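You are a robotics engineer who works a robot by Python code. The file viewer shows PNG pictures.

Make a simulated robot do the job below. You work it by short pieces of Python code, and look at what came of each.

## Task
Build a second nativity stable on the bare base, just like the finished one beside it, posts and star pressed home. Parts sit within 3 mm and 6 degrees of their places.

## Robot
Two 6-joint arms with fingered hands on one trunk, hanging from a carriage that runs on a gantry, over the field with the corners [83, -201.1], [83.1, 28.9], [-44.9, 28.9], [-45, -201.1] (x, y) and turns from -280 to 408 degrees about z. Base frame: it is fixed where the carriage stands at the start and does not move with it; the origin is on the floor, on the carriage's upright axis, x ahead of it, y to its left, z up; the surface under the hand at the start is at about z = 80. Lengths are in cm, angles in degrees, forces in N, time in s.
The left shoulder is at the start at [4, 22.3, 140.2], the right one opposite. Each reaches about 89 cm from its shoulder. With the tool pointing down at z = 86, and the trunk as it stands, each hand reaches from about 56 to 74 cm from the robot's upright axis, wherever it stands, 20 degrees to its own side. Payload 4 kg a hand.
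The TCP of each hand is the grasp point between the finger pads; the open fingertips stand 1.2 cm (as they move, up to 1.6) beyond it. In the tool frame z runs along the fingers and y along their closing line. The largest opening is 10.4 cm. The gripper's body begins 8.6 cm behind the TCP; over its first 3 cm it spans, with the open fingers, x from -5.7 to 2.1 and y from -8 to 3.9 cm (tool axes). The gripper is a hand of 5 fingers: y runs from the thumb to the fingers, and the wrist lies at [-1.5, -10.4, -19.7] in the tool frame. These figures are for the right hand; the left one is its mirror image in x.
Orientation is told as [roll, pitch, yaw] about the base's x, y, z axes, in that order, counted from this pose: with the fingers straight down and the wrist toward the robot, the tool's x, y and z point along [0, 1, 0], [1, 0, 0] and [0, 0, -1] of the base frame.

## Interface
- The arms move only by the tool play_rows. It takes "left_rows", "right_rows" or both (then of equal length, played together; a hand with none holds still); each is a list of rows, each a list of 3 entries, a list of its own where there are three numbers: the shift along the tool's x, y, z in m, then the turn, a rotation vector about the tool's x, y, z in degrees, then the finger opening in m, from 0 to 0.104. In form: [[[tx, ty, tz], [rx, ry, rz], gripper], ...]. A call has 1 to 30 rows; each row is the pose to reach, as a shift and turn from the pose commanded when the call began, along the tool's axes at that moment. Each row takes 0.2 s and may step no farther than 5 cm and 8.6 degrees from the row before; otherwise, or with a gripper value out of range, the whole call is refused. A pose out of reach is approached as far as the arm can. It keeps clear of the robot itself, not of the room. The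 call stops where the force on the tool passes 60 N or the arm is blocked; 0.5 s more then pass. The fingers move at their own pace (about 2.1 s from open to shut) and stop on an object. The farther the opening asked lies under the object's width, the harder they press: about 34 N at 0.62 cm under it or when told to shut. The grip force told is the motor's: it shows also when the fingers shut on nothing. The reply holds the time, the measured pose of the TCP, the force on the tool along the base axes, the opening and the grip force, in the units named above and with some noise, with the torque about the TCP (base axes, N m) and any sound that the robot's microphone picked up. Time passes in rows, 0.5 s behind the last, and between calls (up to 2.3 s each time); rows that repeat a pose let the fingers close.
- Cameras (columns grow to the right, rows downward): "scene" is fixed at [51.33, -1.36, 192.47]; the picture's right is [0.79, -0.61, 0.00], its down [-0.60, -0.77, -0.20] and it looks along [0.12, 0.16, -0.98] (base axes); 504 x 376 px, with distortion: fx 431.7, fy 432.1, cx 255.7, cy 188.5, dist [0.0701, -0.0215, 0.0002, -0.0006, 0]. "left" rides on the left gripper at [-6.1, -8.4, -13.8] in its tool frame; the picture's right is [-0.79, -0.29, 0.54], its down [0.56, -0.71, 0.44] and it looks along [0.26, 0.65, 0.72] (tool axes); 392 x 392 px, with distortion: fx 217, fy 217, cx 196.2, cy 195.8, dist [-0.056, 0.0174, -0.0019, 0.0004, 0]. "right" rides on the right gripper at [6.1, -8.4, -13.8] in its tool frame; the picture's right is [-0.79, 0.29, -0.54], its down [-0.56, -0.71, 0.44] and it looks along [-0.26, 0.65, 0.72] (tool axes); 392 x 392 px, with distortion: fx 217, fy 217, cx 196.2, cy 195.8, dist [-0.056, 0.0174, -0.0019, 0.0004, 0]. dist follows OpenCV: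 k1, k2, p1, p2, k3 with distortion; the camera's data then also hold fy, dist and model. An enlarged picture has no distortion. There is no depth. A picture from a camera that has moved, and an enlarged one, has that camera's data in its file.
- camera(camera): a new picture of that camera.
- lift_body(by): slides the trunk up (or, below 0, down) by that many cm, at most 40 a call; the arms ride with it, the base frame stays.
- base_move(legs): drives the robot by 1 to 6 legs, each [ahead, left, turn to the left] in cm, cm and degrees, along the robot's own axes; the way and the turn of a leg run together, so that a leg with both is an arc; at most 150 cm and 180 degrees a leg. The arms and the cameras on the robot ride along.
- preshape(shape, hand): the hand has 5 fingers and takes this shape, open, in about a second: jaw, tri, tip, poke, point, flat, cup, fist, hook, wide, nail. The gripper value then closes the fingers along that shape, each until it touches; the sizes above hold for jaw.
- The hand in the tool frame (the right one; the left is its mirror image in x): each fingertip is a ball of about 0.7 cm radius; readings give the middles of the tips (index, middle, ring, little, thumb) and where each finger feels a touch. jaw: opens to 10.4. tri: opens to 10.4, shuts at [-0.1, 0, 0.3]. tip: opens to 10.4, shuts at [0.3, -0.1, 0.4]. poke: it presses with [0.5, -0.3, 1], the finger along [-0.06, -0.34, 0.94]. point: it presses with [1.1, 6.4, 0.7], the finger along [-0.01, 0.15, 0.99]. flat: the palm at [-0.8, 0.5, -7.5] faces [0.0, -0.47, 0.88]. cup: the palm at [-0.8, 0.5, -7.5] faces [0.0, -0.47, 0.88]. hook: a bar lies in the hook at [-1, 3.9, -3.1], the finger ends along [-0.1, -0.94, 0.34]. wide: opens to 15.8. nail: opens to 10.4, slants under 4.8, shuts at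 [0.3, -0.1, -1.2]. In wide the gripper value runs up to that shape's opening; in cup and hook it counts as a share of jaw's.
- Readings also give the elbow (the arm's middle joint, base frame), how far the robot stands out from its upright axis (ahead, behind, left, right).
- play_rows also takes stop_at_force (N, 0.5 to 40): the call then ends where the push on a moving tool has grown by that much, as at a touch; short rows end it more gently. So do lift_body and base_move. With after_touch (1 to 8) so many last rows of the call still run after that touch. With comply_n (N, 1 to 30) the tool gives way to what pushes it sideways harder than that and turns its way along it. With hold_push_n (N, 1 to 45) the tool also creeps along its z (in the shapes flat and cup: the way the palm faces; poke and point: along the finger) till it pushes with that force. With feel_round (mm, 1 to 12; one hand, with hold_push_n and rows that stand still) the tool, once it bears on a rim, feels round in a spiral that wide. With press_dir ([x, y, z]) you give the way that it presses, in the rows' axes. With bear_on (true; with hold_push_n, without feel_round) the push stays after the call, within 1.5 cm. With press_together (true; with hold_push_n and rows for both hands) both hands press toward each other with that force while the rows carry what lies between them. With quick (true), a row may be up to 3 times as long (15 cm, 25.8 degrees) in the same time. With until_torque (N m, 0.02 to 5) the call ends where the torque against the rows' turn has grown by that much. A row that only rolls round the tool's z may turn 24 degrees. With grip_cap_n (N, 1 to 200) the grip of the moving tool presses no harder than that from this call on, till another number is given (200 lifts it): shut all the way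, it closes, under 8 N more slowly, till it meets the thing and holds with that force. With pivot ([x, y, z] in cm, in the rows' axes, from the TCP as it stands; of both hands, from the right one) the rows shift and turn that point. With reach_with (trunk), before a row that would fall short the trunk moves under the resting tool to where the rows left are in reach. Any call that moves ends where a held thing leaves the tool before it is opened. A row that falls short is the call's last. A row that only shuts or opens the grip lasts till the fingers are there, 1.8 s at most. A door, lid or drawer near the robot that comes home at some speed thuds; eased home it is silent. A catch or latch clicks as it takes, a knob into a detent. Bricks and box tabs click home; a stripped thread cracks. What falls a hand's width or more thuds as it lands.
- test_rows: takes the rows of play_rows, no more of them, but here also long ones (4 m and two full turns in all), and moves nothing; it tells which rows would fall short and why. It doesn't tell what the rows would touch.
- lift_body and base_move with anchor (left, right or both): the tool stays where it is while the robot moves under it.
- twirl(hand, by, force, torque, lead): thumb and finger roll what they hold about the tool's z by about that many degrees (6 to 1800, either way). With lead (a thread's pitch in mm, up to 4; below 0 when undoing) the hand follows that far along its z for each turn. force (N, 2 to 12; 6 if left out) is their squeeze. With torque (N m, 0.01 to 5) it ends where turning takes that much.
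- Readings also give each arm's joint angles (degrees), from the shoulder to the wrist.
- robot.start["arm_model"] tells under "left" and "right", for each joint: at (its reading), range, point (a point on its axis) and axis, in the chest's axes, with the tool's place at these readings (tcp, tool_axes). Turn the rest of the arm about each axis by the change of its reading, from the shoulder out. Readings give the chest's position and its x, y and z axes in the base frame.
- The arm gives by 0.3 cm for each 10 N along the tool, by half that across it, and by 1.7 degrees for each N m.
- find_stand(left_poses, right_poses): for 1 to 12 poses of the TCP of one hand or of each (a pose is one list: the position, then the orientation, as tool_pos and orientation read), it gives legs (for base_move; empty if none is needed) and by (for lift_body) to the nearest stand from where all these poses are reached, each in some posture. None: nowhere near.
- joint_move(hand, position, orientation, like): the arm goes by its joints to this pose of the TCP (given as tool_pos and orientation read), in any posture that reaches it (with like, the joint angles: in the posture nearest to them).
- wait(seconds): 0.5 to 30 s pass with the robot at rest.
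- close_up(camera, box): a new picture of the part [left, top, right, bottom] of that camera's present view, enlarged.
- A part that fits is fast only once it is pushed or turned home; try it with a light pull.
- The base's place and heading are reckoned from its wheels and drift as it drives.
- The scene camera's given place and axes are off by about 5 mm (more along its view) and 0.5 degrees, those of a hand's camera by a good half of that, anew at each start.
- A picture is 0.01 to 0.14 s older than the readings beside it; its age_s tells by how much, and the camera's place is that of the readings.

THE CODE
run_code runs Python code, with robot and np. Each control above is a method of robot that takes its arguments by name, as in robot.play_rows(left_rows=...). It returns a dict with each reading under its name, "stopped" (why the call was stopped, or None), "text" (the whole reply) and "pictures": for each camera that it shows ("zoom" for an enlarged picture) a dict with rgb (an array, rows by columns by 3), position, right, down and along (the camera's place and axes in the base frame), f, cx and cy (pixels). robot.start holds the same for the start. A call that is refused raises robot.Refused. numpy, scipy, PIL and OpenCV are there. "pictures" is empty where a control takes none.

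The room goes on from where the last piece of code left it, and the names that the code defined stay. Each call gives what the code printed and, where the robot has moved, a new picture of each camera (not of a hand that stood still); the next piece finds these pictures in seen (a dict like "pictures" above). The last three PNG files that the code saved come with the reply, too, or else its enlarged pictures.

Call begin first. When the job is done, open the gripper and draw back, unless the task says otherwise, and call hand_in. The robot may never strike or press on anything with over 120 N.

Request:
begin()

```text
The code runs in /workdir/runs/start0.
time: 0.0
left_tool_pos: [54.08, 31.03, 105.05]
left_orientation: [0.0, 0.0, 0.0]
left_wrist_force: [0.3, -0.2, 0.0]
left_torque: [0.03, -0.02, -0.01]
left_width: 10.4
left_grip_force: 0.1
left_shape: jaw
left_fingertips: [[-1.09, 5.74, 0.3], [0.97, 5.89, 0.41], [3.13, 5.84, 0.11], [5.5, 5.5, -1.82], [0.02, -5.9, 0.22]]
left_joint angles: [17.0, 8.4, 0.0, 110.1, 7.9, -89.9, 2.9]
left_elbow: [16.88, 27.16, 108.5]
right_tool_pos: [58.92, -19.78, 104.6]
right_orientation: [0.0, 0.0, 0.0]
right_wrist_force: [-0.3, 0.1, 0.3]
right_torque: [-0.02, 0.02, -0.03]
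right_width: 10.37
right_grip_force: 0.2
right_shape: jaw
right_fingertips: [[1.06, 5.82, 0.35], [-0.97, 5.83, 0.41], [-3.12, 5.89, -0.02], [-5.45, 5.43, -1.76], [-0.08, -5.9, 0.15]]
right_joint angles: [24.6, -12.4, 0.0, 96.7, -12.1, -84.2, -1.4]
right_elbow: [20.91, -15.02, 111.12]
trunk travel left (down, up): [-57.5, 22.5]
robot x, y, heading: [-0.19, 0.17, 0.5]
stands out: [66.6, 9.4, 37.2, 28.9]
chest position: [0.04, 0.06, 140.23]
chest axes: [[1.0, 0.0, 0.0], [0.0, 1.0, 0.0], [0.0, 0.0, 1.0]]
at 0 s; pictures: scene, right, left
```

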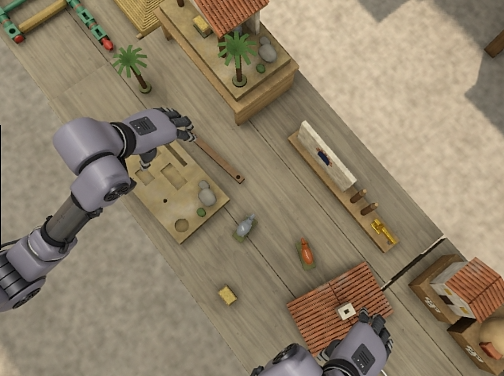

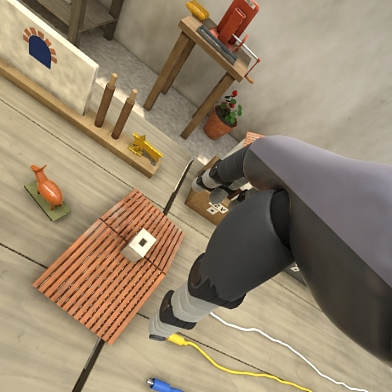

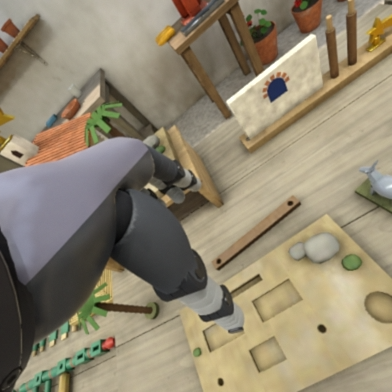

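```python
import numpy as np, cv2, json
from PIL import Image
print(robot.start.keys())
print(robot.start['arm_model'])
for k,v in robot.start['pictures'].items():
    print(k,{a:(b if a!='rgb' else b.shape) for a,b in v.items()})
def zoom(cam,box,name=None):
    r=robot.close_up(camera=cam,box=box)
    p=r['pictures']['zoom']
    if name: Image.fromarray(p['rgb']).save(name)
    return p
z1=zoom('scene',[150,0,310,130],'z1.png')
z2=zoom('scene',[110,120,270,260],'z2.png')
z3=zoom('scene',[270,110,420,260],'z3.png')
print({a:(b if a!='rgb' else b.shape) for a,b in z1.items()})
```

```text
dict_keys(['stopped', 'text', 'time', 'left_tool_pos', 'left_orientation', 'left_wrist_force', 'left_torque', 'left_width', 'left_grip_force', 'left_shape', 'left_fingertips', 'left_joint angles', 'left_elbow', 'right_tool_pos', 'right_orientation', 'right_wrist_force', 'right_torque', 'right_width', 'right_grip_force', 'right_shape', 'right_fingertips', 'right_joint angles', 'right_elbow', 'trunk travel left (down, up)', 'robot x, y, heading', 'stands out', 'chest position', 'chest axes', 'pictures', 'arm_model'])
{'left': {'at': [16.99, 8.42, 0.0, 110.06, 7.91, -89.85, 2.89], 'range': [[-66.0, 170.0], [-23.0, 147.0], [0.0, 0.0], [2.0, 144.0], [-164.0, 164.0], [-115.0, 115.0], [-172.0, 172.0]], 'point': [[4.0, 15.24, 0.0], [4.0, 22.3, 0.0], [6.98, 23.81, -9.77], [16.84, 27.34, -31.67], [26.55, 27.26, -28.14], [43.59, 32.45, -15.37], [46.9, 32.45, -19.76]], 'axis': [[0.0, -1.0, 0.0], [0.9564, 0.0, 0.2922], [0.0, 0.0, 0.0], [0.0428, -0.9892, -0.1401], [-0.7992, 0.0503, -0.599], [-0.0402, -0.9987, -0.0302], [-0.6018, 0.0, 0.7986]], 'slides': [False, False, False, False, False, False, False], 'tcp': [54.03, 30.95, -35.09], 'tool_axes': [[-0.0001, 1.0, -0.0001], [1.0, 0.0001, 0.0], [0.0, -0.0001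, -1.0]]}, 'right': {'at': [24.61, -12.37, 0.0, 96.71, -12.14, -84.17, -1.44], 'range': [[-66.0, 170.0], [-23.0, 147.0], [0.0, 0.0], [2.0, 144.0], [-164.0, 164.0], [-115.0, 115.0], [-172.0, 172.0]], 'point': [[4.0, -15.23, 0.0], [4.0, -22.3, 0.0], [8.2, -20.09, -9.17], [20.75, -14.93, -29.3], [30.75, -14.53, -26.71], [48.59, -21.31, -15.93], [51.9, -21.31, -20.33]], 'axis': [[0.0, -1.0, 0.0], [-0.9092, 0.0, -0.4165], [0.0, 0.0, 0.0], [0.0892, -0.9768, -0.1948], [0.8554, -0.025, 0.5174], [-0.0201, -0.9997, -0.0152], [0.6019, 0.0001, -0.7986]], 'slides': [False, False, False, False, False, False, False], 'tcp': [59.03, -19.81, -35.66], 'tool_axes': [[0.0, 1.0, 0.0001], [1.0, 0.0, 0.0], [0.0, 0.0001, -1.0]]}}
scene {'position': array([ 51.33,  -1.36, 192.47]), 'right': array([ 0.7906, -0.6123,  0.    ]), 'down': array([-0.5998, -0.7746, -0.2005]), 'along': array([ 0.1228,  0.1585, -0.9797]), 'f': 431.7, 'cx': 255.7, 'cy': 188.5, 'fy': 432.1, 'dist': array([ 0.0701, -0.0215,  0.0002, -0.0006,  0.    ]), 'model': 'radial', 'age_s': 0.016, 'rgb': (376, 504, 3)}
right {'position': array([ 50.6 , -13.79, 118.45]), 'right': array([ 0.2886, -0.7883,  0.5434]), 'down': array([-0.7053, -0.5589, -0.4361]), 'along': array([ 0.6474, -0.2574, -0.7174]), 'f': 217.0, 'cx': 196.2, 'cy': 195.8, 'fy': 217.0, 'dist': array([-0.056 ,  0.0174, -0.0019,  0.0004,  0.    ]), 'model': 'radial', 'age_s': 0.02, 'rgb': (392, 392, 3)}
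left {'position': array([ 45.65,  24.9 , 118.89]), 'right': array([-0.2893, -0.789 , -0.542 ]), 'down': array([-0.7067,  0.5579, -0.4351]), 'along': array([ 0.6457,  0.2571, -0.719 ]), 'f': 217.0, 'cx': 196.2, 'cy': 195.8, 'fy': 217.0, 'dist': array([-0.056 ,  0.0174, -0.0019,  0.0004,  0.    ]), 'model': 'radial', 'age_s': 0.024, 'rgb': (392, 392, 3)}
{'position': array([ 51.33,  -1.36, 192.47]), 'right': array([ 0.7906, -0.6123,  0.    ]), 'down': array([-0.5998, -0.7746, -0.2005]), 'along': array([ 0.1228,  0.1585, -0.9797]), 'f': 1269.9, 'cx': 326.8, 'cy': 547.3, 'age_s': 0.016, 'rgb': (376, 504, 3)}
at 0 s; pictures: z1.png, z2.png, z3.png
```

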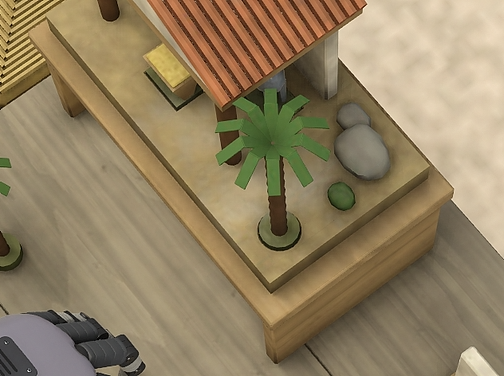

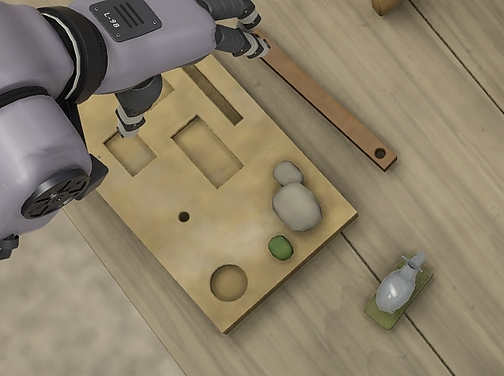

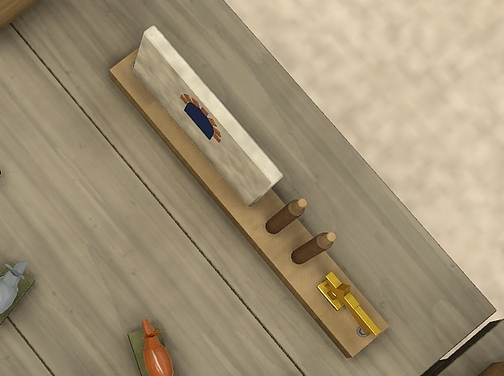

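```python
from scipy.spatial.transform import Rotation as Rot, Slerp
import time
from PIL import ImageDraw
def Kof(p):
    return np.array([[p['f'],0,p['cx']],[0,p.get('fy',p['f']),p['cy']],[0,0,1.]])
def Rc(p):
    R=np.array([p['right'],p['down'],p['along']],float).T
    u,s,vt=np.linalg.svd(R); return u@vt
def ray(p,uv):
    d=p.get('dist',None)
    if d is None: d=np.zeros(5)
    xy=cv2.undistortPoints(np.array([[uv]],float),Kof(p),np.array(d,float))[0,0]
    v=Rc(p)@np.array([xy[0],xy[1],1.]); return np.array(p['position'],float),v/np.linalg.norm(v)
def onz(p,uv,z):
    o,v=ray(p,uv); return o+v*(z-o[2])/v[2]
def proj(p,X):
    X=np.atleast_2d(np.array(X,float))
    Xc=(X-np.array(p['position']))@Rc(p)
    d=p.get('dist',None)
    if d is None: d=np.zeros(5)
    uv,_=cv2.projectPoints(Xc,np.zeros(3),np.zeros(3),Kof(p),np.array(d,float))
    return uv[:,0,:]
def tri(obs):
    A=np.zeros((3,3));b=np.zeros(3)
    rs=[ray(p,uv) for p,uv in obs]
    for o,v in rs:
        M=np.eye(3)-np.outer(v,v);A+=M;b+=M@o
    X=np.linalg.solve(A,b)
    return X,[round(float(np.linalg.norm(np.cross(X-o,v))),2) for o,v in rs]
def show(p,name,s=2,box=None,marks=None):
    im=Image.fromarray(p['rgb'])
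    x0=y0=0
    if box: im=im.crop(box); x0,y0=box[:2]
    im=im.resize((int(im.width*s),int(im.height*s)),Image.BICUBIC)
    if marks is not None:
        d=ImageDraw.Draw(im)
        for u,v in marks:
            a=(u-x0+.5)*s-.5;b=(v-y0+.5)*s-.5
            d.line([a-4,b,a+4,b],fill=(255,0,0));d.line([a,b-4,a,b+4],fill=(255,0,0))
    im.save(name)
np.set_printoptions(precision=2,suppress=True)
S0=robot.start['pictures']
for n,p,uv,z in [('base corner',z2,(226,333),81.5),('base c2',z2,(357,213),81.5),('hole',z2,(184,217),81.5),('palm rec',z2,(229,283),81.5),('beam hole',z2,(380,154),81),('donkey',z2,(398,293),81),('model stand corner',z1,(276,360),80),('rack',z3,(350,357),81),('rack2',z3,(110,70),81),
 ('palm',S0['scene'],(146,88),80),('manger',S0['scene'],(228,295),81),('ox',S0['scene'],(307,254),81),('roof',S0['scene'],(346,311),85)]:
    print(n,onz(p,uv,z))
show(S0['scene'],'a.png',2.5);show(S0['left'],'b.png',2.5);show(S0['right'],'c.png',2.5)
```

```text
base corner [41.32 16.9  81.5 ]
base c2 [58.11 18.52 81.5 ]
hole [44.64 28.45 81.5 ]
palm rec [44.33 20.59 81.5 ]
beam hole [63.47 21.92 81.  ]
donkey [56.55  9.98 81.  ]
model stand corner [72.59 33.83 80.  ]
rack [ 80.94 -16.43  81.  ]
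rack2 [80.69 22.34 81.  ]
palm [58.79 57.86 80.  ]
manger [43.22 -0.54 81.  ]
ox [65.22 -4.8  81.  ]
roof [ 63.59 -20.69  85.  ]
at 0 s; pictures: a.png, b.png, c.png
```

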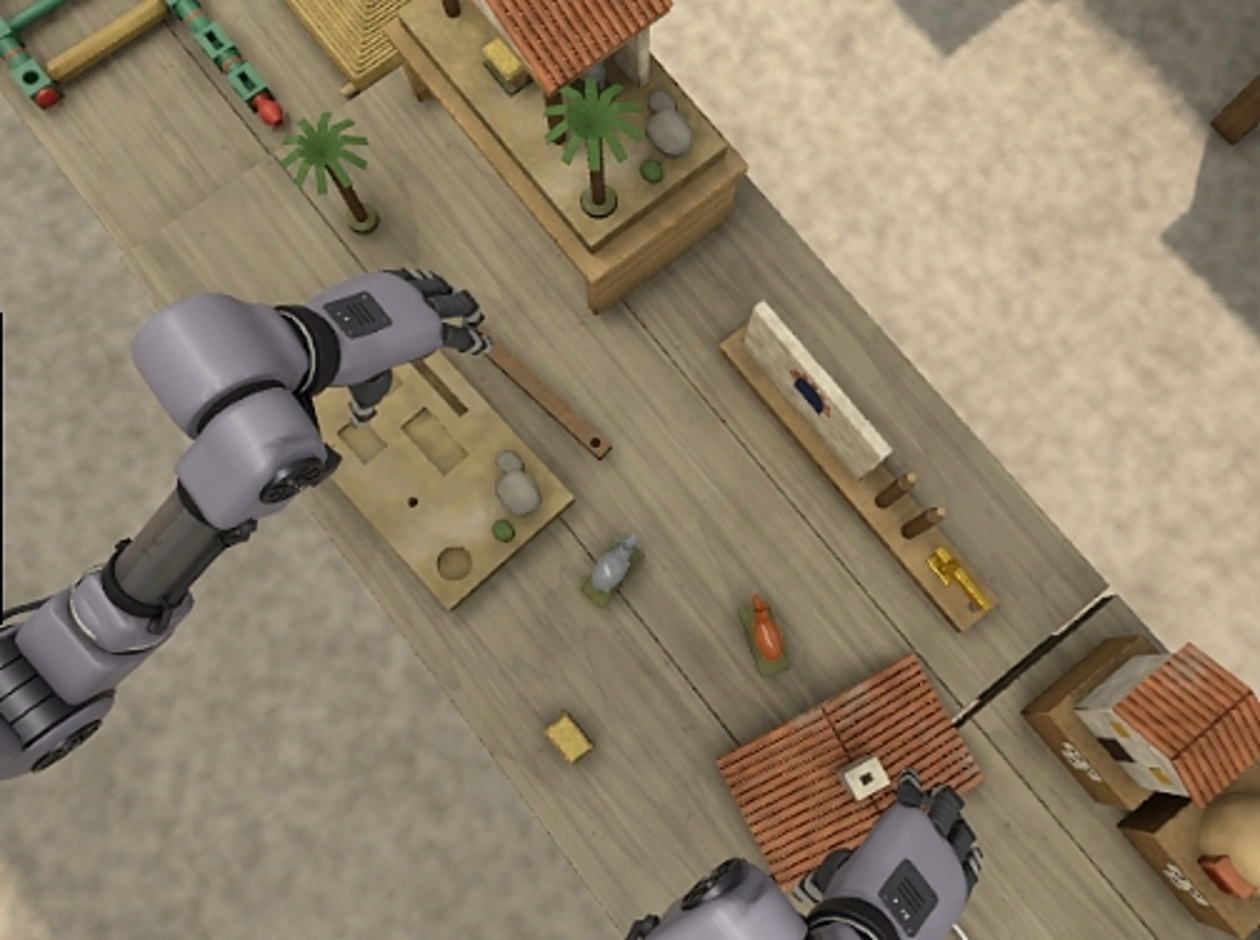

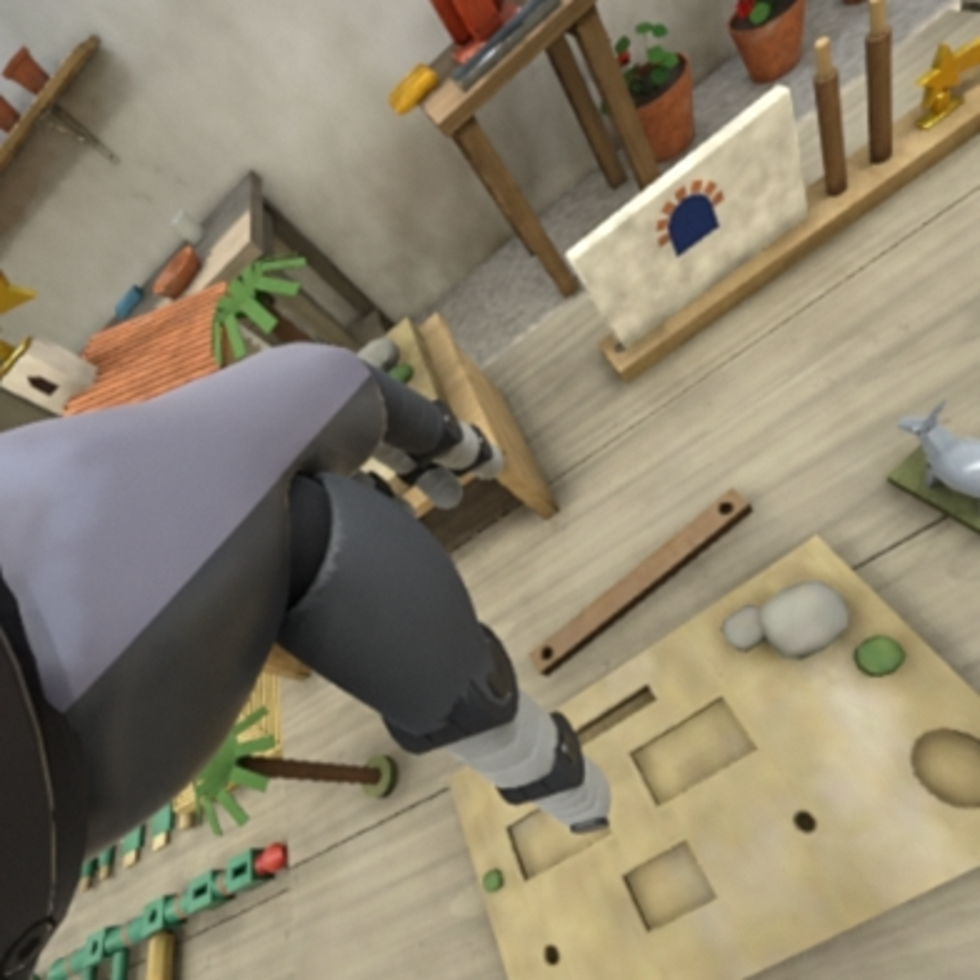

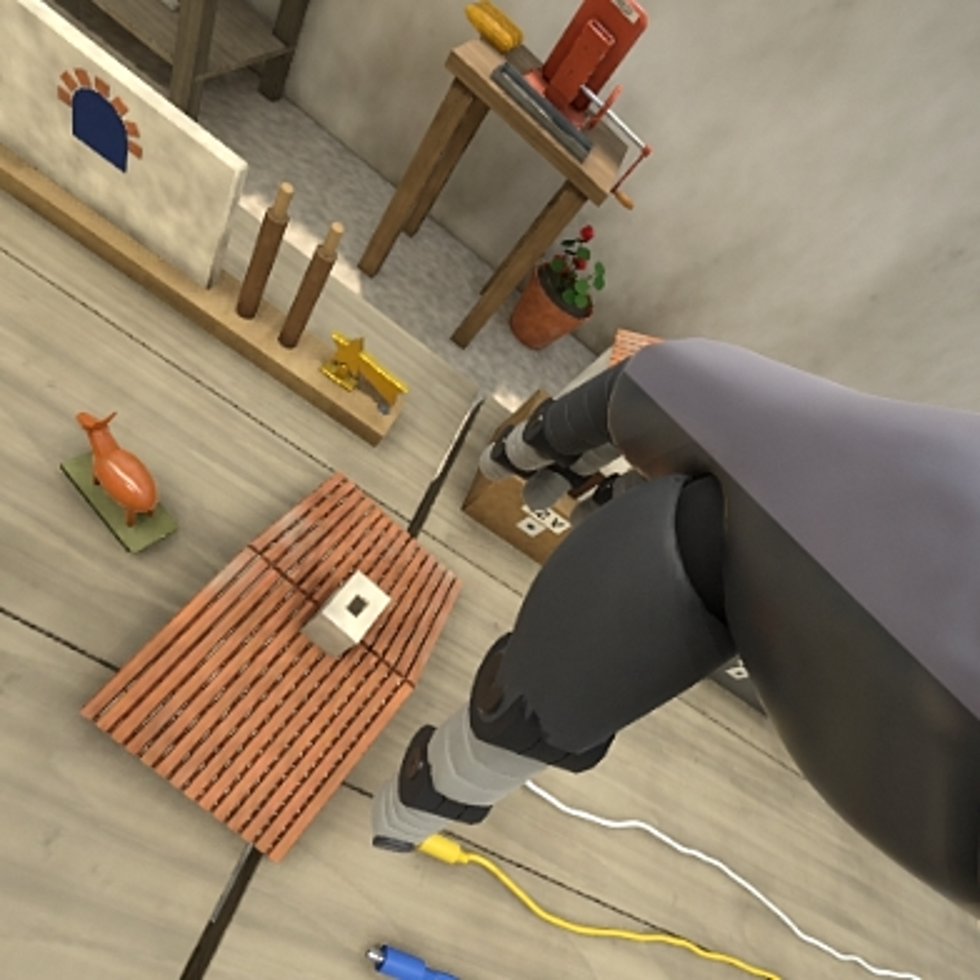

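```python
R0=np.array([[0,1,0],[1,0,0],[0,0,-1.]]).T
def o2R(o): return Rot.from_euler('xyz',o,degrees=True).as_matrix()@R0
def R2o(R): return Rot.from_matrix(R@R0.T).as_euler('xyz',degrees=True)
AM=robot.start['arm_model']
def fk(h,q,pts=False):
    m=AM[h]; R=np.eye(3); t=np.zeros(3); P=[]
    for i in range(7):
        a=np.array(m['axis'][i]); p=np.array(m['point'][i])
        P.append(R@p+t)
        if np.linalg.norm(a)<.5: continue
        Ri=Rot.from_rotvec(a/np.linalg.norm(a)*np.radians(q[i]-m['at'][i])).as_matrix()
        t=R@(p-Ri@p)+t; R=R@Ri
    T=R@np.array(m['tcp'])+t; RT=R@np.array(m['tool_axes']).T
    return (T,RT,P) if pts else (T,RT)
from scipy.optimize import least_squares
JI=[0,1,3,4,5,6]
def ik(h,pos,R,chest=None,q0=None,head=None):
    if chest is None: chest=np.array(L['chest position'])
    CA=np.array(L['chest axes']).T if head is None else Rot.from_euler('z',head,degrees=True).as_matrix()
    p=CA.T@(np.array(pos)-np.array(chest)); Rr=CA.T@R
    rg=np.array(AM[h]['range'])[JI]
    if q0 is None: q0=L[h+'_joint angles']
    x0=np.clip(np.array(q0,float)[JI],rg[:,0]+.1,rg[:,1]-.1)
    def full(x):
        q=np.zeros(7);q[JI]=x;return q
    def f(x):
        T,RT=fk(h,full(x)); return np.r_[T-p,Rot.from_matrix(RT@Rr.T).as_rotvec()*20]
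    s=least_squares(f,x0,bounds=(rg[:,0],rg[:,1]))
    q=full(s.x); marg=np.min(np.minimum(s.x-rg[:,0],rg[:,1]-s.x))
    return q,float(np.linalg.norm(s.fun)),float(marg)
L=dict(robot.start)
def upd(r):
    for k,v in r.items():
        if k not in('pictures',): L[k]=v
    return r
def pose(h): return np.array(L[h+'_tool_pos'],float),o2R(L[h+'_orientation'])
CMD={h:pose(h) for h in('left','right')}
CMD['left']=(CMD['left'][0],R0.copy());CMD['right']=(CMD['right'][0],R0.copy())
GR={'left':.104,'right':.104}
def st(h):
    print(h,'pos',L[h+'_tool_pos'],'ori',L[h+'_orientation'],'F',L[h+'_wrist_force'],'T',L[h+'_torque'],'w',L[h+'_width'],'gf',L[h+'_grip_force'],'stopped',L['stopped'])
def mkrows(h,pos,R,g,step=4.,ang=7.,n=None,start=None):
    p0,Rs=start if start is not None else CMD[h]
    d=Rs.T@(np.array(pos,float)-p0); rv=np.degrees(Rot.from_matrix(Rs.T@R).as_rotvec())
    if n is None: n=max(1,int(np.ceil(np.linalg.norm(d)/step)),int(np.ceil(np.linalg.norm(rv)/ang)))
    return [[list(map(float,d*k/n/100)),list(map(float,rv*k/n)),float(g)] for k in range(1,n+1)]
for h in('left','right'):
    print(ik(h,*pose(h)))
r=robot.wait(seconds=0.5);print(r['text'])
print(robot.test_rows(left_rows=mkrows('left',[50,31,110],R0,.104))['text'])
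```

```text
(array([ 16.93,   8.44,   0.  , 109.96,   7.93, -89.68,   2.88]), 1.1410333865205974e-14, 25.317068952439882)
(array([ 24.42, -12.4 ,   0.  ,  97.09, -12.16, -84.35,  -1.53]), 1.4677664452412434e-14, 10.60214047739144)
time: 0.5
left_tool_pos: [54.08, 31.03, 105.04]
left_orientation: [0.0, 0.0, 0.0]
left_wrist_force: [0.9, 0.3, 0.6]
left_mean force: [-0.17, -0.01, 0.43]
left_torque: [-0.01, -0.02, 0.0]
left_width: 10.4
left_grip_force: 0.1
left_shape: jaw
left_fingertips: [[-1.09, 5.74, 0.3], [0.97, 5.89, 0.41], [3.13, 5.84, 0.11], [5.5, 5.5, -1.82], [0.02, -5.9, 0.22]]
left_joint angles: [17.0, 8.4, 0.0, 110.1, 7.9, -89.9, 2.9]
left_elbow: [16.88, 27.16, 108.5]
right_tool_pos: [58.91, -19.78, 104.59]
right_orientation: [0.0, 0.0, 0.0]
right_wrist_force: [0.7, 0.5, -0.2]
right_mean force: [0.2, 0.15, 0.01]
right_torque: [-0.01, 0.02, 0.01]
right_width: 10.37
right_grip_force: 0.0
right_shape: jaw
right_fingertips: [[1.06, 5.82, 0.35], [-0.97, 5.83, 0.41], [-3.12, 5.89, -0.02], [-5.45, 5.43, -1.76], [-0.08, -5.9, 0.15]]
right_joint angles: [24.6, -12.4, 0.0, 96.7, -12.1, -84.2, -1.4]
right_elbow: [20.46, -14.76, 110.61]
trunk travel left (down, up): [-57.5, 22.5]
robot x, y, heading: [-0.19, 0.17, 0.5]
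stands out: [66.6, 9.4, 37.2, 28.9]
chest position: [0.04, 0.06, 140.23]
chest axes: [[1.0, 0.0, 0.0], [0.0, 1.0, 0.0], [0.0, 0.0, 1.0]]
every row is in reach
left fingertips at the last pose, as now bent (base frame): [[55.8, 29.8, 109.8], [55.9, 31.9, 109.7], [55.9, 34.0, 110.1], [55.5, 36.4, 111.9], [44.1, 30.9, 109.9]]
at 1 s; pictures: scene
```

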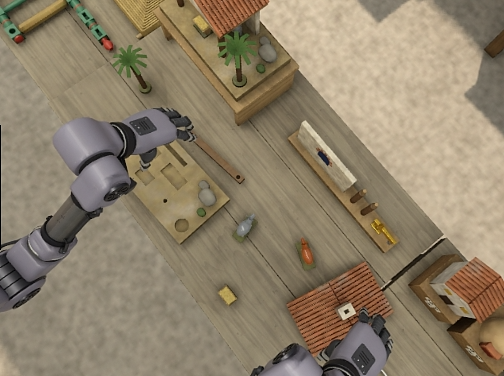

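```python
def sync(h): CMD[h]=pose(h)
def play(h,rows,**kw):
    r=upd(robot.play_rows(**{h+'_rows':rows},**kw))
    p0,Rs=CMD[h]; last=rows[-1]
    pc=p0+Rs@np.array(last[0])*100; Rn=Rs@Rot.from_rotvec(np.radians(last[1])).as_matrix()
    GR[h]=last[2]
    pm,Rm=pose(h)
    dp=np.linalg.norm(pm-pc); da=np.degrees(Rot.from_matrix(Rm@Rn.T).magnitude())
    if r['stopped'] or dp>1.0 or da>4 or any(k in kw for k in('hold_push_n','comply_n','feel_round')):
        CMD[h]=(pm,Rm)
        if not r['stopped'] and (dp>1 or da>4): print('  off by',round(dp,2),round(da,1))
    else: CMD[h]=(pc,Rn)
    return r
def go(h,pos=None,ori=None,g=None,step=4.,ang=7.,n=None,hold=0,R=None,check=True,quiet=False,**kw):
    if pos is None: pos=CMD[h][0]
    if R is None: R=CMD[h][1] if ori is None else o2R(ori)
    if g is None: g=GR[h]
    rows=mkrows(h,pos,R,g,step,ang,n)
    if len(rows)+hold>30:
        p0,Rs=CMD[h]; mid=(p0+np.array(pos))/2; Rm=Rs@Rot.from_rotvec(Rot.from_matrix(Rs.T@R).as_rotvec()/2).as_matrix()
        r=go(h,mid,None,g,step,ang,None,0,Rm,check,True,**kw)
        if r is None or r['stopped']: return r
        return go(h,pos,None,g,step,ang,None,hold,R,check,quiet,**kw)
    rows+= [rows[-1]]*hold
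    if check:
        t=robot.test_rows(**{h+'_rows':rows})['text']
        if not t.startswith('every row is in reach'):
            print('NOT MOVED:',t); return None
    r=play(h,rows,**kw)
    if not quiet: st(h)
    return r
def cam(c):
    return robot.camera(camera=c)['pictures'][c]
r=go('left',[55,44,106],[0,-30,15])
pl1=cam('left');show(pl1,'a.png',2.5)
```

```text
left pos [54.95, 43.89, 106.12] ori [0.1, -30.0, 15.1] F [-0.6, -0.4, 0.0] T [-0.04, 0.01, 0.03] w 10.4 gf 0.1 stopped None
at 2 s; pictures: scene, left, a.png
```

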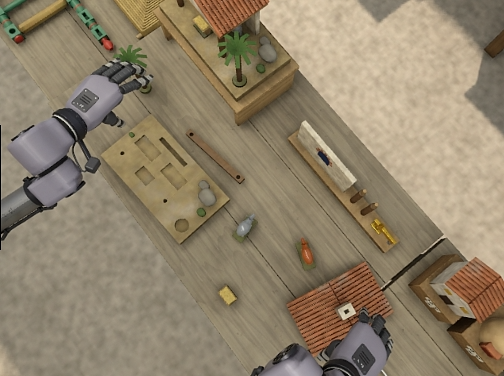

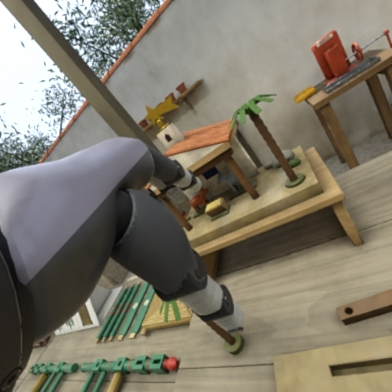

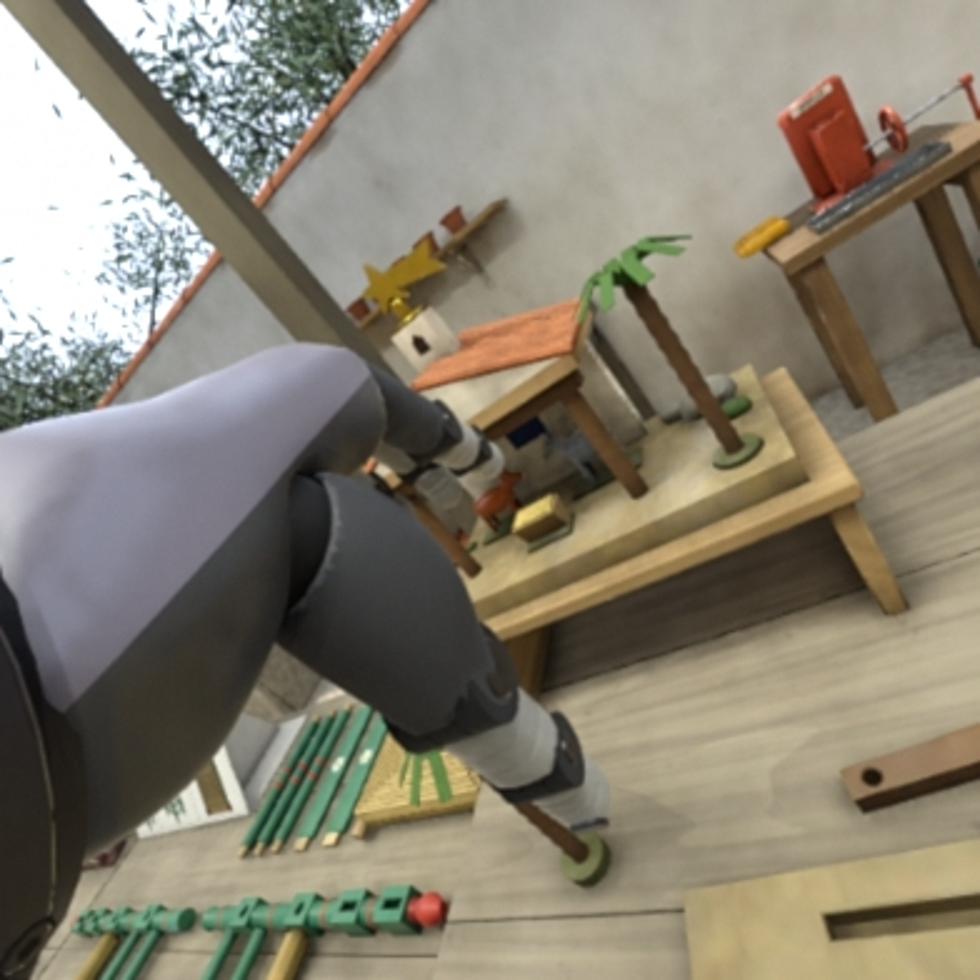

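```python
zb=zoom('scene',[95,108,235,248],'zb.png')
r=go('left',[58,52,106],[0,-35,35])
pl2=cam('left');show(pl2,'a.png',2.5)
m1=zoom('left',[150,60,350,260],'b.png')
```

```text
left pos [57.9, 51.81, 106.1] ori [-0.3, -35.1, 34.9] F [0.0, -1.1, -0.3] T [-0.01, -0.01, 0.03] w 10.4 gf 0.0 stopped None
at 3 s; pictures: scene, left, zb.png, a.png, b.png
```

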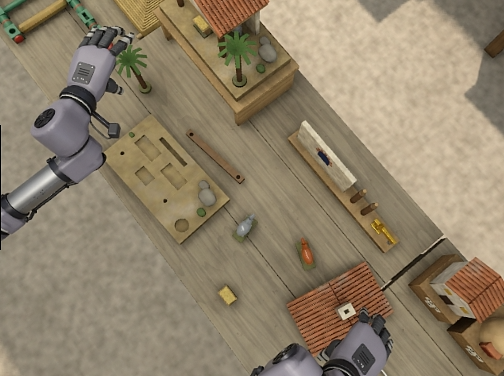

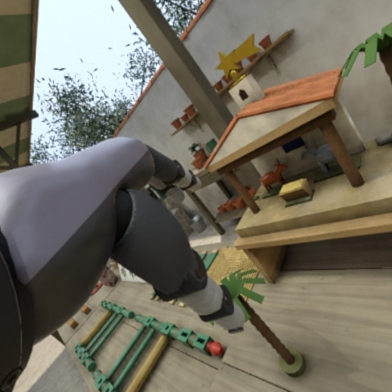

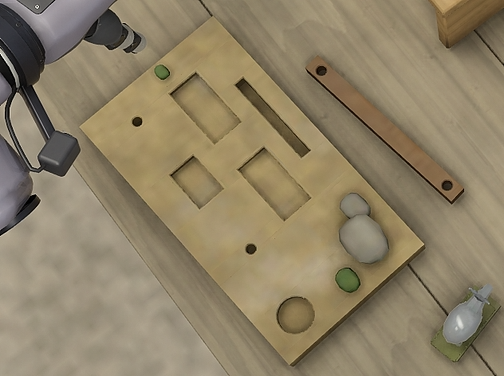

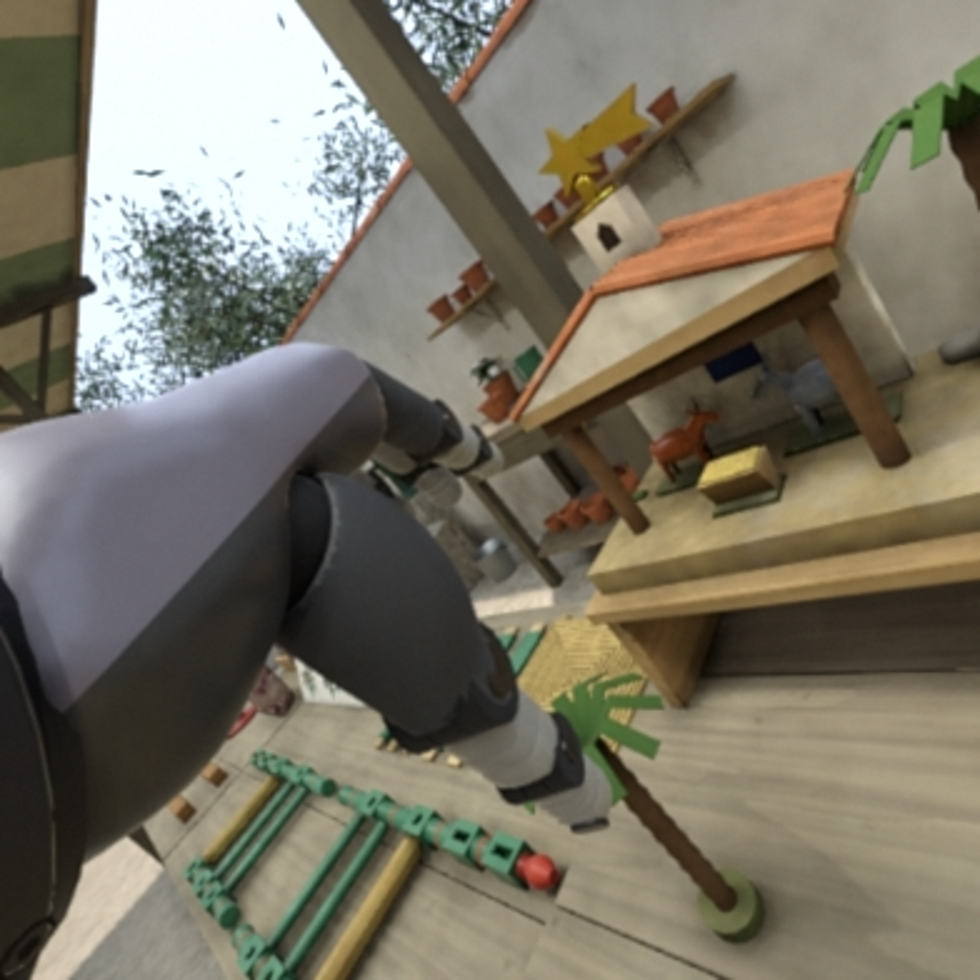

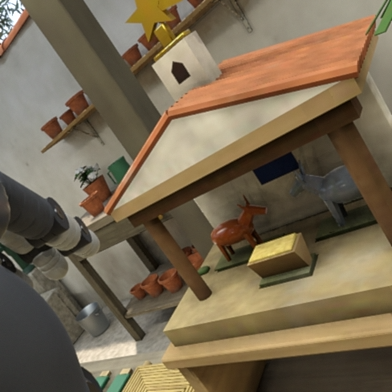

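```python
def zs(camn,box,name,s=2.3):
    p=zoom(camn,box); show(p,name,s); return p
m2=zs('left',[205,25,285,105],'a.png')
m3=zs('left',[250,120,370,240],'b.png')
m4=zs('left',[290,55,380,145],'c.png')
```

```text
at 3 s; pictures: a.png, b.png, c.png
```

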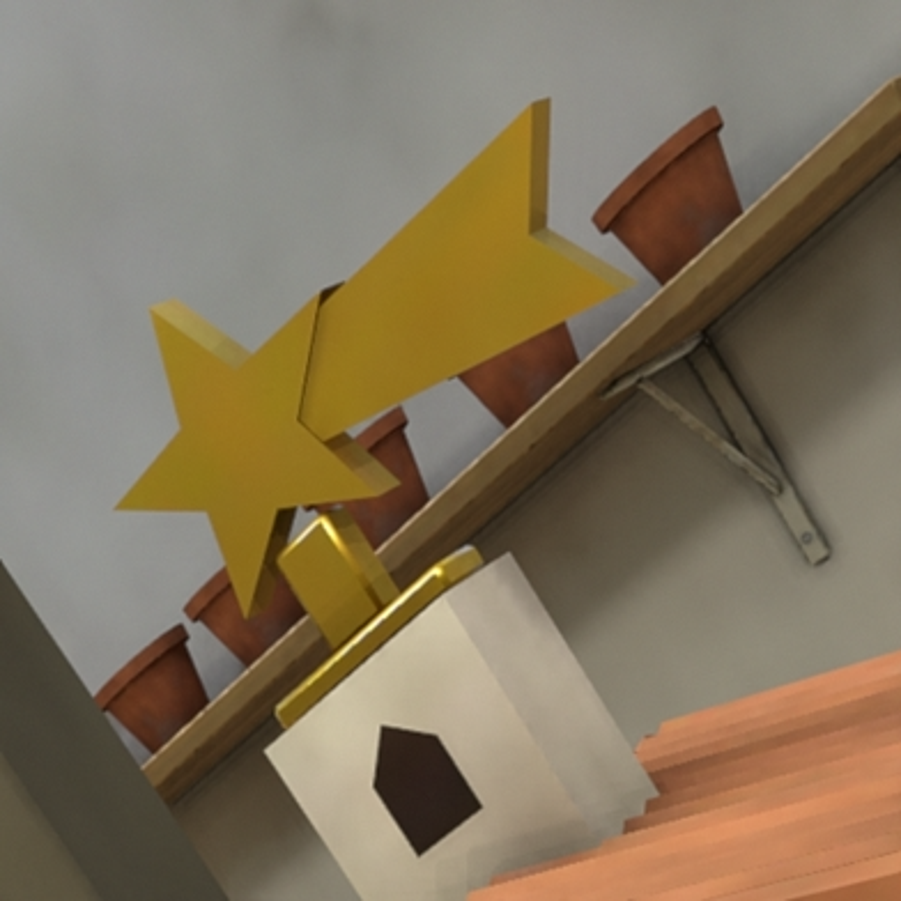

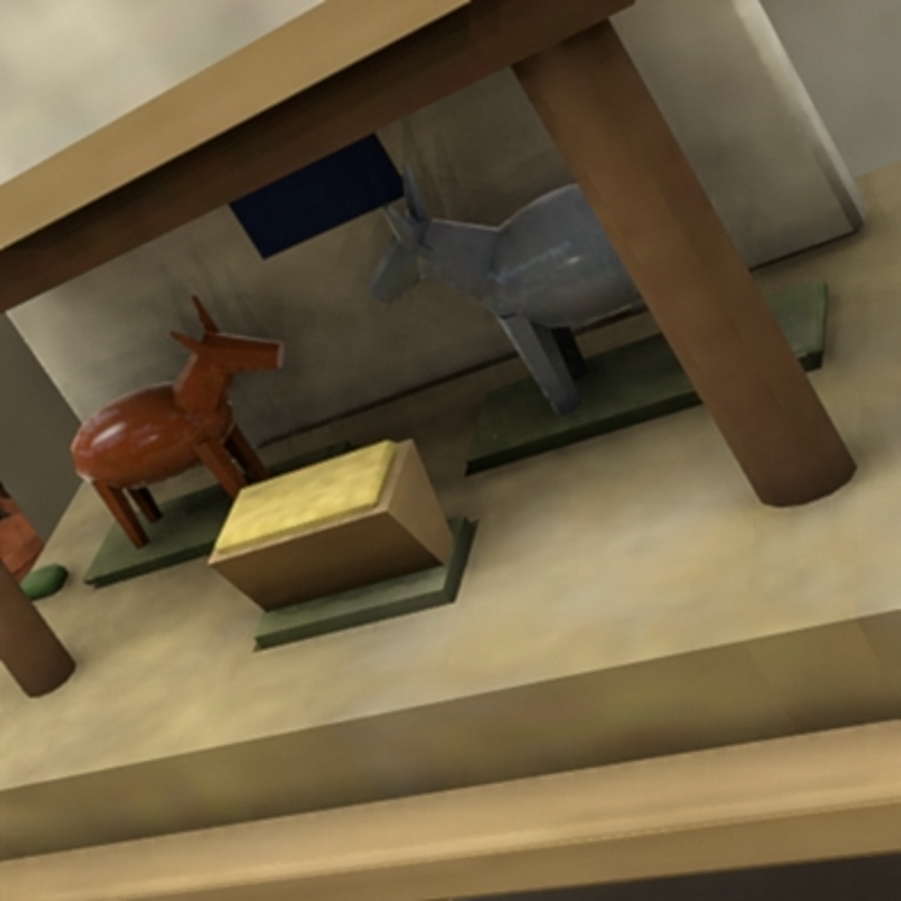

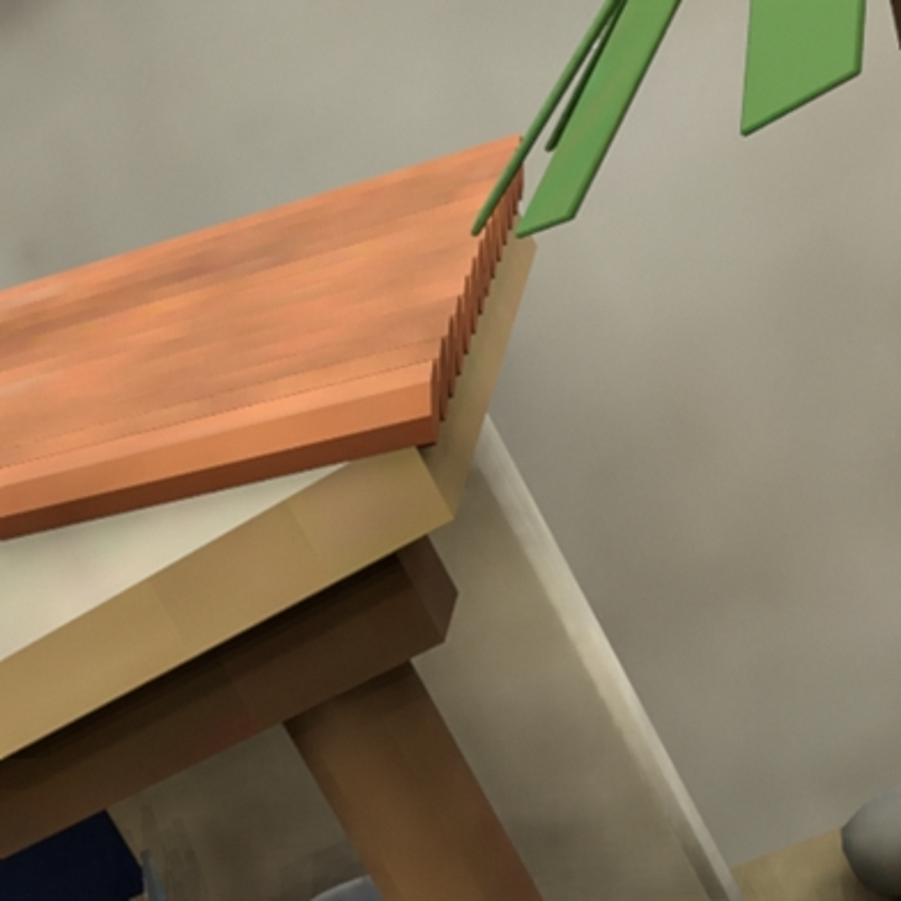

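```python
CAMP={'left':np.array([-6.1,-8.4,-13.8]),'right':np.array([6.1,-8.4,-13.8])}
def mount(h,p,tp,tR):
    return tR.T@(np.array(p['position'])-tp), tR.T@Rc(p)
MT={h:mount(h,S0[h],np.array(robot.start[h+'_tool_pos']),o2R(robot.start[h+'_orientation'])) for h in('left','right')}
print(MT)
def vcam(h,pos,ori):
    R=o2R(ori); Rm=R@MT[h][1]
    p=dict(S0[h]); p['position']=np.array(pos)+R@MT[h][0]; p['right'],p['down'],p['along']=Rm.T
    return p
for pos,ori in [([72,27,108],[0,-35,85]),([70,25,106],[0,-35,70]),([66,30,106],[0,-35,60]),([52,40,104],[0,0,0]),([50,44,104],[0,0,-30]),([46,40,104],[0,0,30])]:
    p=vcam('left',pos,ori)
    print(pos,ori,ik('left',pos,o2R(ori)),p['position'],proj(p,[[80,50,100],[50,32,82]]).tolist())
for pos,ori in [([72,20,108],[0,-35,60]),([70,15,106],[0,-35,50]),([55,10,104],[0,0,30]),([55,15,104],[0,0,50])]:
    p=vcam('right',pos,ori)
    print(pos,ori,ik('right',pos,o2R(ori)),p['position'],proj(p,[[80,50,100],[50,32,82]]).tolist())
```

```text
{'left': (array([ -6.13,  -8.43, -13.84]), array([[-0.79,  0.56,  0.26],
       [-0.29, -0.71,  0.65],
       [ 0.54,  0.44,  0.72]])), 'right': (array([  5.99,  -8.32, -13.85]), array([[-0.79, -0.56, -0.26],
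       [ 0.29, -0.71,  0.65],
       [-0.54,  0.44,  0.72]]))}
[72, 27, 108] [0, -35, 85] (array([ 64.67, -13.45,   0.  ,   2.  , -76.44, -85.34, 115.21]), 2.981684362504684, 4.440892098500626e-16) [ 76.81  11.68 114.5 ] [[259.5564595079577, 187.40563479154946], [187.5284374173851, 425.03373171933794]]
[70, 25, 106] [0, -35, 70] (array([ 51.81, -15.05,   0.  ,  20.47, -83.67, -80.09, 104.3 ]), 1.0206796139816627e-10, 7.952135633626302) [ 70.68   8.95 112.5 ] [[228.87417316750123, 189.39717245016104], [182.22820696690687, 448.46846673711457]]
[66, 30, 106] [0, -35, 60] (array([ 30.93, -11.92,   0.  ,  59.22, -80.38, -67.54,  81.49]), 1.3736669703551916e-12, 11.083309355594965) [ 63.89  14.08 112.5 ] [[235.4383313624993, 189.71065444950239], [224.25558727810932, 528.6785487224097]]
[52, 40, 104] [0, 0, 0] (array([ 10.17,  29.11,   0.  , 109.96,  26.07, -80.9 ,   9.68]), 1.5136083267449836e-13, 34.04496351601591) [ 43.57  33.87 117.84] [[123.94072719516741, 147.98806833062704], [332.97798471318856, 267.4407422508547]]
[50, 44, 104] [0, 0, -30] (array([  7.88,  47.96,   0.  , 103.86,  62.33, -71.93, -19.4 ]), 1.0336744274609418e-14, 40.13887376333821) [ 39.63  42.91 117.84] [[87.85366981565252, 197.05397535789194], [313.2145169665768, 214.64391471326692]]
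[46, 40, 104] [0, 0, 30] (array([  2.68,  21.35,   0.  , 119.88,   1.08, -90.97,  35.4 ]), 5.3110521002540935e-14, 24.033472099133007) [ 41.76  30.48 117.84] [[190.93121662115502, 68.51270583343006], [332.1956859749655, 254.99989063500826]]
[72, 20, 108] [0, -35, 60] (array([ 67.75, -23.  ,   0.  ,  12.71,  64.14, -36.58, -81.1 ]), 1.2875227390850783, 1.7763568394002505e-14) [ 59.43  10.21 114.57] [[129.1619209179492, 172.99118723607006], [-437.0708240322412, 361.1448265046398]]
[70, 15, 106] [0, -35, 50] (array([ 46.15, -23.  ,   0.  ,  47.28,  43.21, -43.54, -61.22]), 1.6341806686448455, 1.0658141036401503e-14) [ 55.92   7.54 112.57] [[110.33945618735164, 143.54281558365767], [-417.72054426984613, 315.0987876155036]]
[55, 10, 104] [0, 0, 30] (array([ 34.23, -23.  ,   0.  ,  74.1 ,  16.29, -83.59, -23.38]), 10.827642547163626, 3.552713678800501e-15) [ 44.8   11.03 117.85] [[155.2174715804911, 8.374175705234705], [13.148732907793914, 171.19250270638855]]
[55, 15, 104] [0, 0, 50] (array([ 44.15, -23.  ,   0.  ,  55.58,  27.74, -81.21, -39.77]), 10.857946848086016, 3.552713678800501e-15) [ 45.06  12.48 117.85] [[229.05222105820758, 72.6226995196702], [68.17724619220758, 183.2211113900167]]
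at 3 s; pictures: none, as the robot has not moved
```

```python
def U(u,v,s): return ((u+.5)/s-.5,(v+.5)/s-.5)
sc=S0['scene']
print('model palm top',tri([(z1,(272,143)),(pl1,U(628,265,2.5))]))
print('model palm foot',tri([(z1,(280,230)),(pl1,U(736,448,2.5))]))
print('palm foot',tri([(sc,U(362,219,2.5)),(pl1,U(583,857,2.5)),(pl2,U(729,903,2.5)),(S0['left'],U(378,776,2.5))]))
print('palm top',tri([(sc,U(325,148,2.5)),(pl2,U(595,718,2.5)),(S0['left'],U(232,762,2.5))]))
print('star tail',tri([(pl1,U(428,240,2.5)),(pl2,U(634,85,2.5))]))
print('roof corner',tri([(z1,(222,108)),(pl1,U(573,352,2.5)),(pl2,U(833,243,2.5))]))
print('base corner',tri([(zb,(425,243)),(S0['left'],U(817,535,2.5))]))
print('hole',tri([(zb,(251,249)),(S0['left'],U(805,821,2.5))]))
print('hole',tri([(zb,(137,122)),(S0['left'],U(551,955,2.5))]))
print('beam hole',tri([(zb,(321,70)),(S0['left'],U(547,653,2.5)),(pl1,U(871,777,2.5))]))
print('post top',tri([(z3,(301,202)),(S0['left'],U(823,42,2.5)),(S0['right'],U(286,187,2.5))]))
print('post top',tri([(z3,(331,236)),(S0['right'],U(337,226,2.5))]))
```

```text
model palm top (array([ 76.69,  37.78, 109.41]), [0.0, 0.0])
model palm foot (array([76.78, 37.96, 95.52]), [0.23, 0.23])
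palm foot (array([58.88, 55.56, 84.5 ]), [0.66, 0.16, 0.53, 0.76])
palm top (array([59.63, 56.19, 97.  ]), [1.19, 0.84, 0.69])
star tail (array([ 87.72,  50.5 , 118.97]), [0.05, 0.05])
roof corner (array([ 76.23,  43.38, 107.01]), [0.04, 0.19, 0.16])
base corner (array([58.62, 18.7 , 83.22]), [0.56, 0.56])
hole (array([45.56, 28.18, 83.92]), [0.85, 0.85])
hole (array([44.48, 41.87, 89.75]), [0.82, 0.82])
beam hole (array([60.79, 38.37, 84.12]), [0.46, 0.39, 0.59])
post top (array([83.38, -0.95, 94.48]), [0.36, 0.3, 0.2])
post top (array([82.96, -5.16, 95.12]), [0.1, 0.1])
at 3 s; pictures: none, as the robot has not moved
```

```python
import pickle,os
VIEWS={}
def hi(c,box=None,nt=3,name=None):
    W,H=(504,376) if c=='scene' else (392,392)
    if box is None: box=[0,0,W,H]
    xs=np.linspace(box[0],box[2],nt+1); ys=np.linspace(box[1],box[3],nt+1)
    ts=[]
    for j in range(nt):
        for i in range(nt):
            mx=(xs[1]-xs[0])*.04; my=(ys[1]-ys[0])*.04
            ts.append(zoom(c,[max(0,xs[i]-mx),max(0,ys[j]-my),min(W,xs[i+1]+mx),min(H,ys[j+1]+my)]))
    f=float(np.max([t['f'] for t in ts]))
    lo=np.min([[(-t['cx'])/t['f'],(-t['cy'])/t['f']] for t in ts],0)
    hi_=np.max([[(W-1-t['cx'])/t['f'],(H-1-t['cy'])/t['f']] for t in ts],0)
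    cx,cy=-lo*f; w,h=np.round((hi_-lo)*f).astype(int)+1
    acc=np.zeros((h,w,3),np.float32); ws=np.zeros((h,w),np.float32)
    yy,xx=np.mgrid[0:H,0:W]; wt=np.minimum(np.minimum(xx,W-1-xx),np.minimum(yy,H-1-yy)).astype(np.float32).clip(0,20)**2
    for t in ts:
        s=f/t['f']; M=np.array([[s,0,cx-s*t['cx']],[0,s,cy-s*t['cy']]])
        ww=cv2.warpAffine(wt,M,(w,h))
        acc+=cv2.warpAffine(t['rgb'].astype(np.float32),M,(w,h),flags=cv2.INTER_CUBIC,borderMode=cv2.BORDER_REPLICATE)*ww[...,None]; ws+=ww
    p={k:np.mean([t[k] for t in ts],0) for k in('position','right','down','along')}
    p.update(f=f,cx=cx,cy=cy,rgb=(acc/np.maximum(ws,1e-6)[...,None]).clip(0,255).astype(np.uint8),cam=c)
    p['spread']=np.std([t['position'] for t in ts],0)
    p['odo']=list(L['robot x, y, heading'])
    if c!='scene': p['tool']=pose(c)
    if name:
        VIEWS[name]=p; Image.fromarray(p['rgb']).save(name+'.png')
    return p
t0=time.time()
go('left',[52,42,106],[0,0,0])
p=hi('left',name='L1');print(time.time()-t0,p['rgb'].shape,p['f'],p['spread'],L['time'])
```

```text
left pos [51.93, 41.85, 105.97] ori [-0.1, 0.0, -0.1] F [-0.6, 0.6, -0.4] T [0.0, 0.0, 0.0] w 10.4 gf 0.0 stopped None
11.64687180519104 (1128, 1131, 3) 595.1 [0. 0. 0.] 5.1
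at 5 s; pictures: scene, left, L1.png
```

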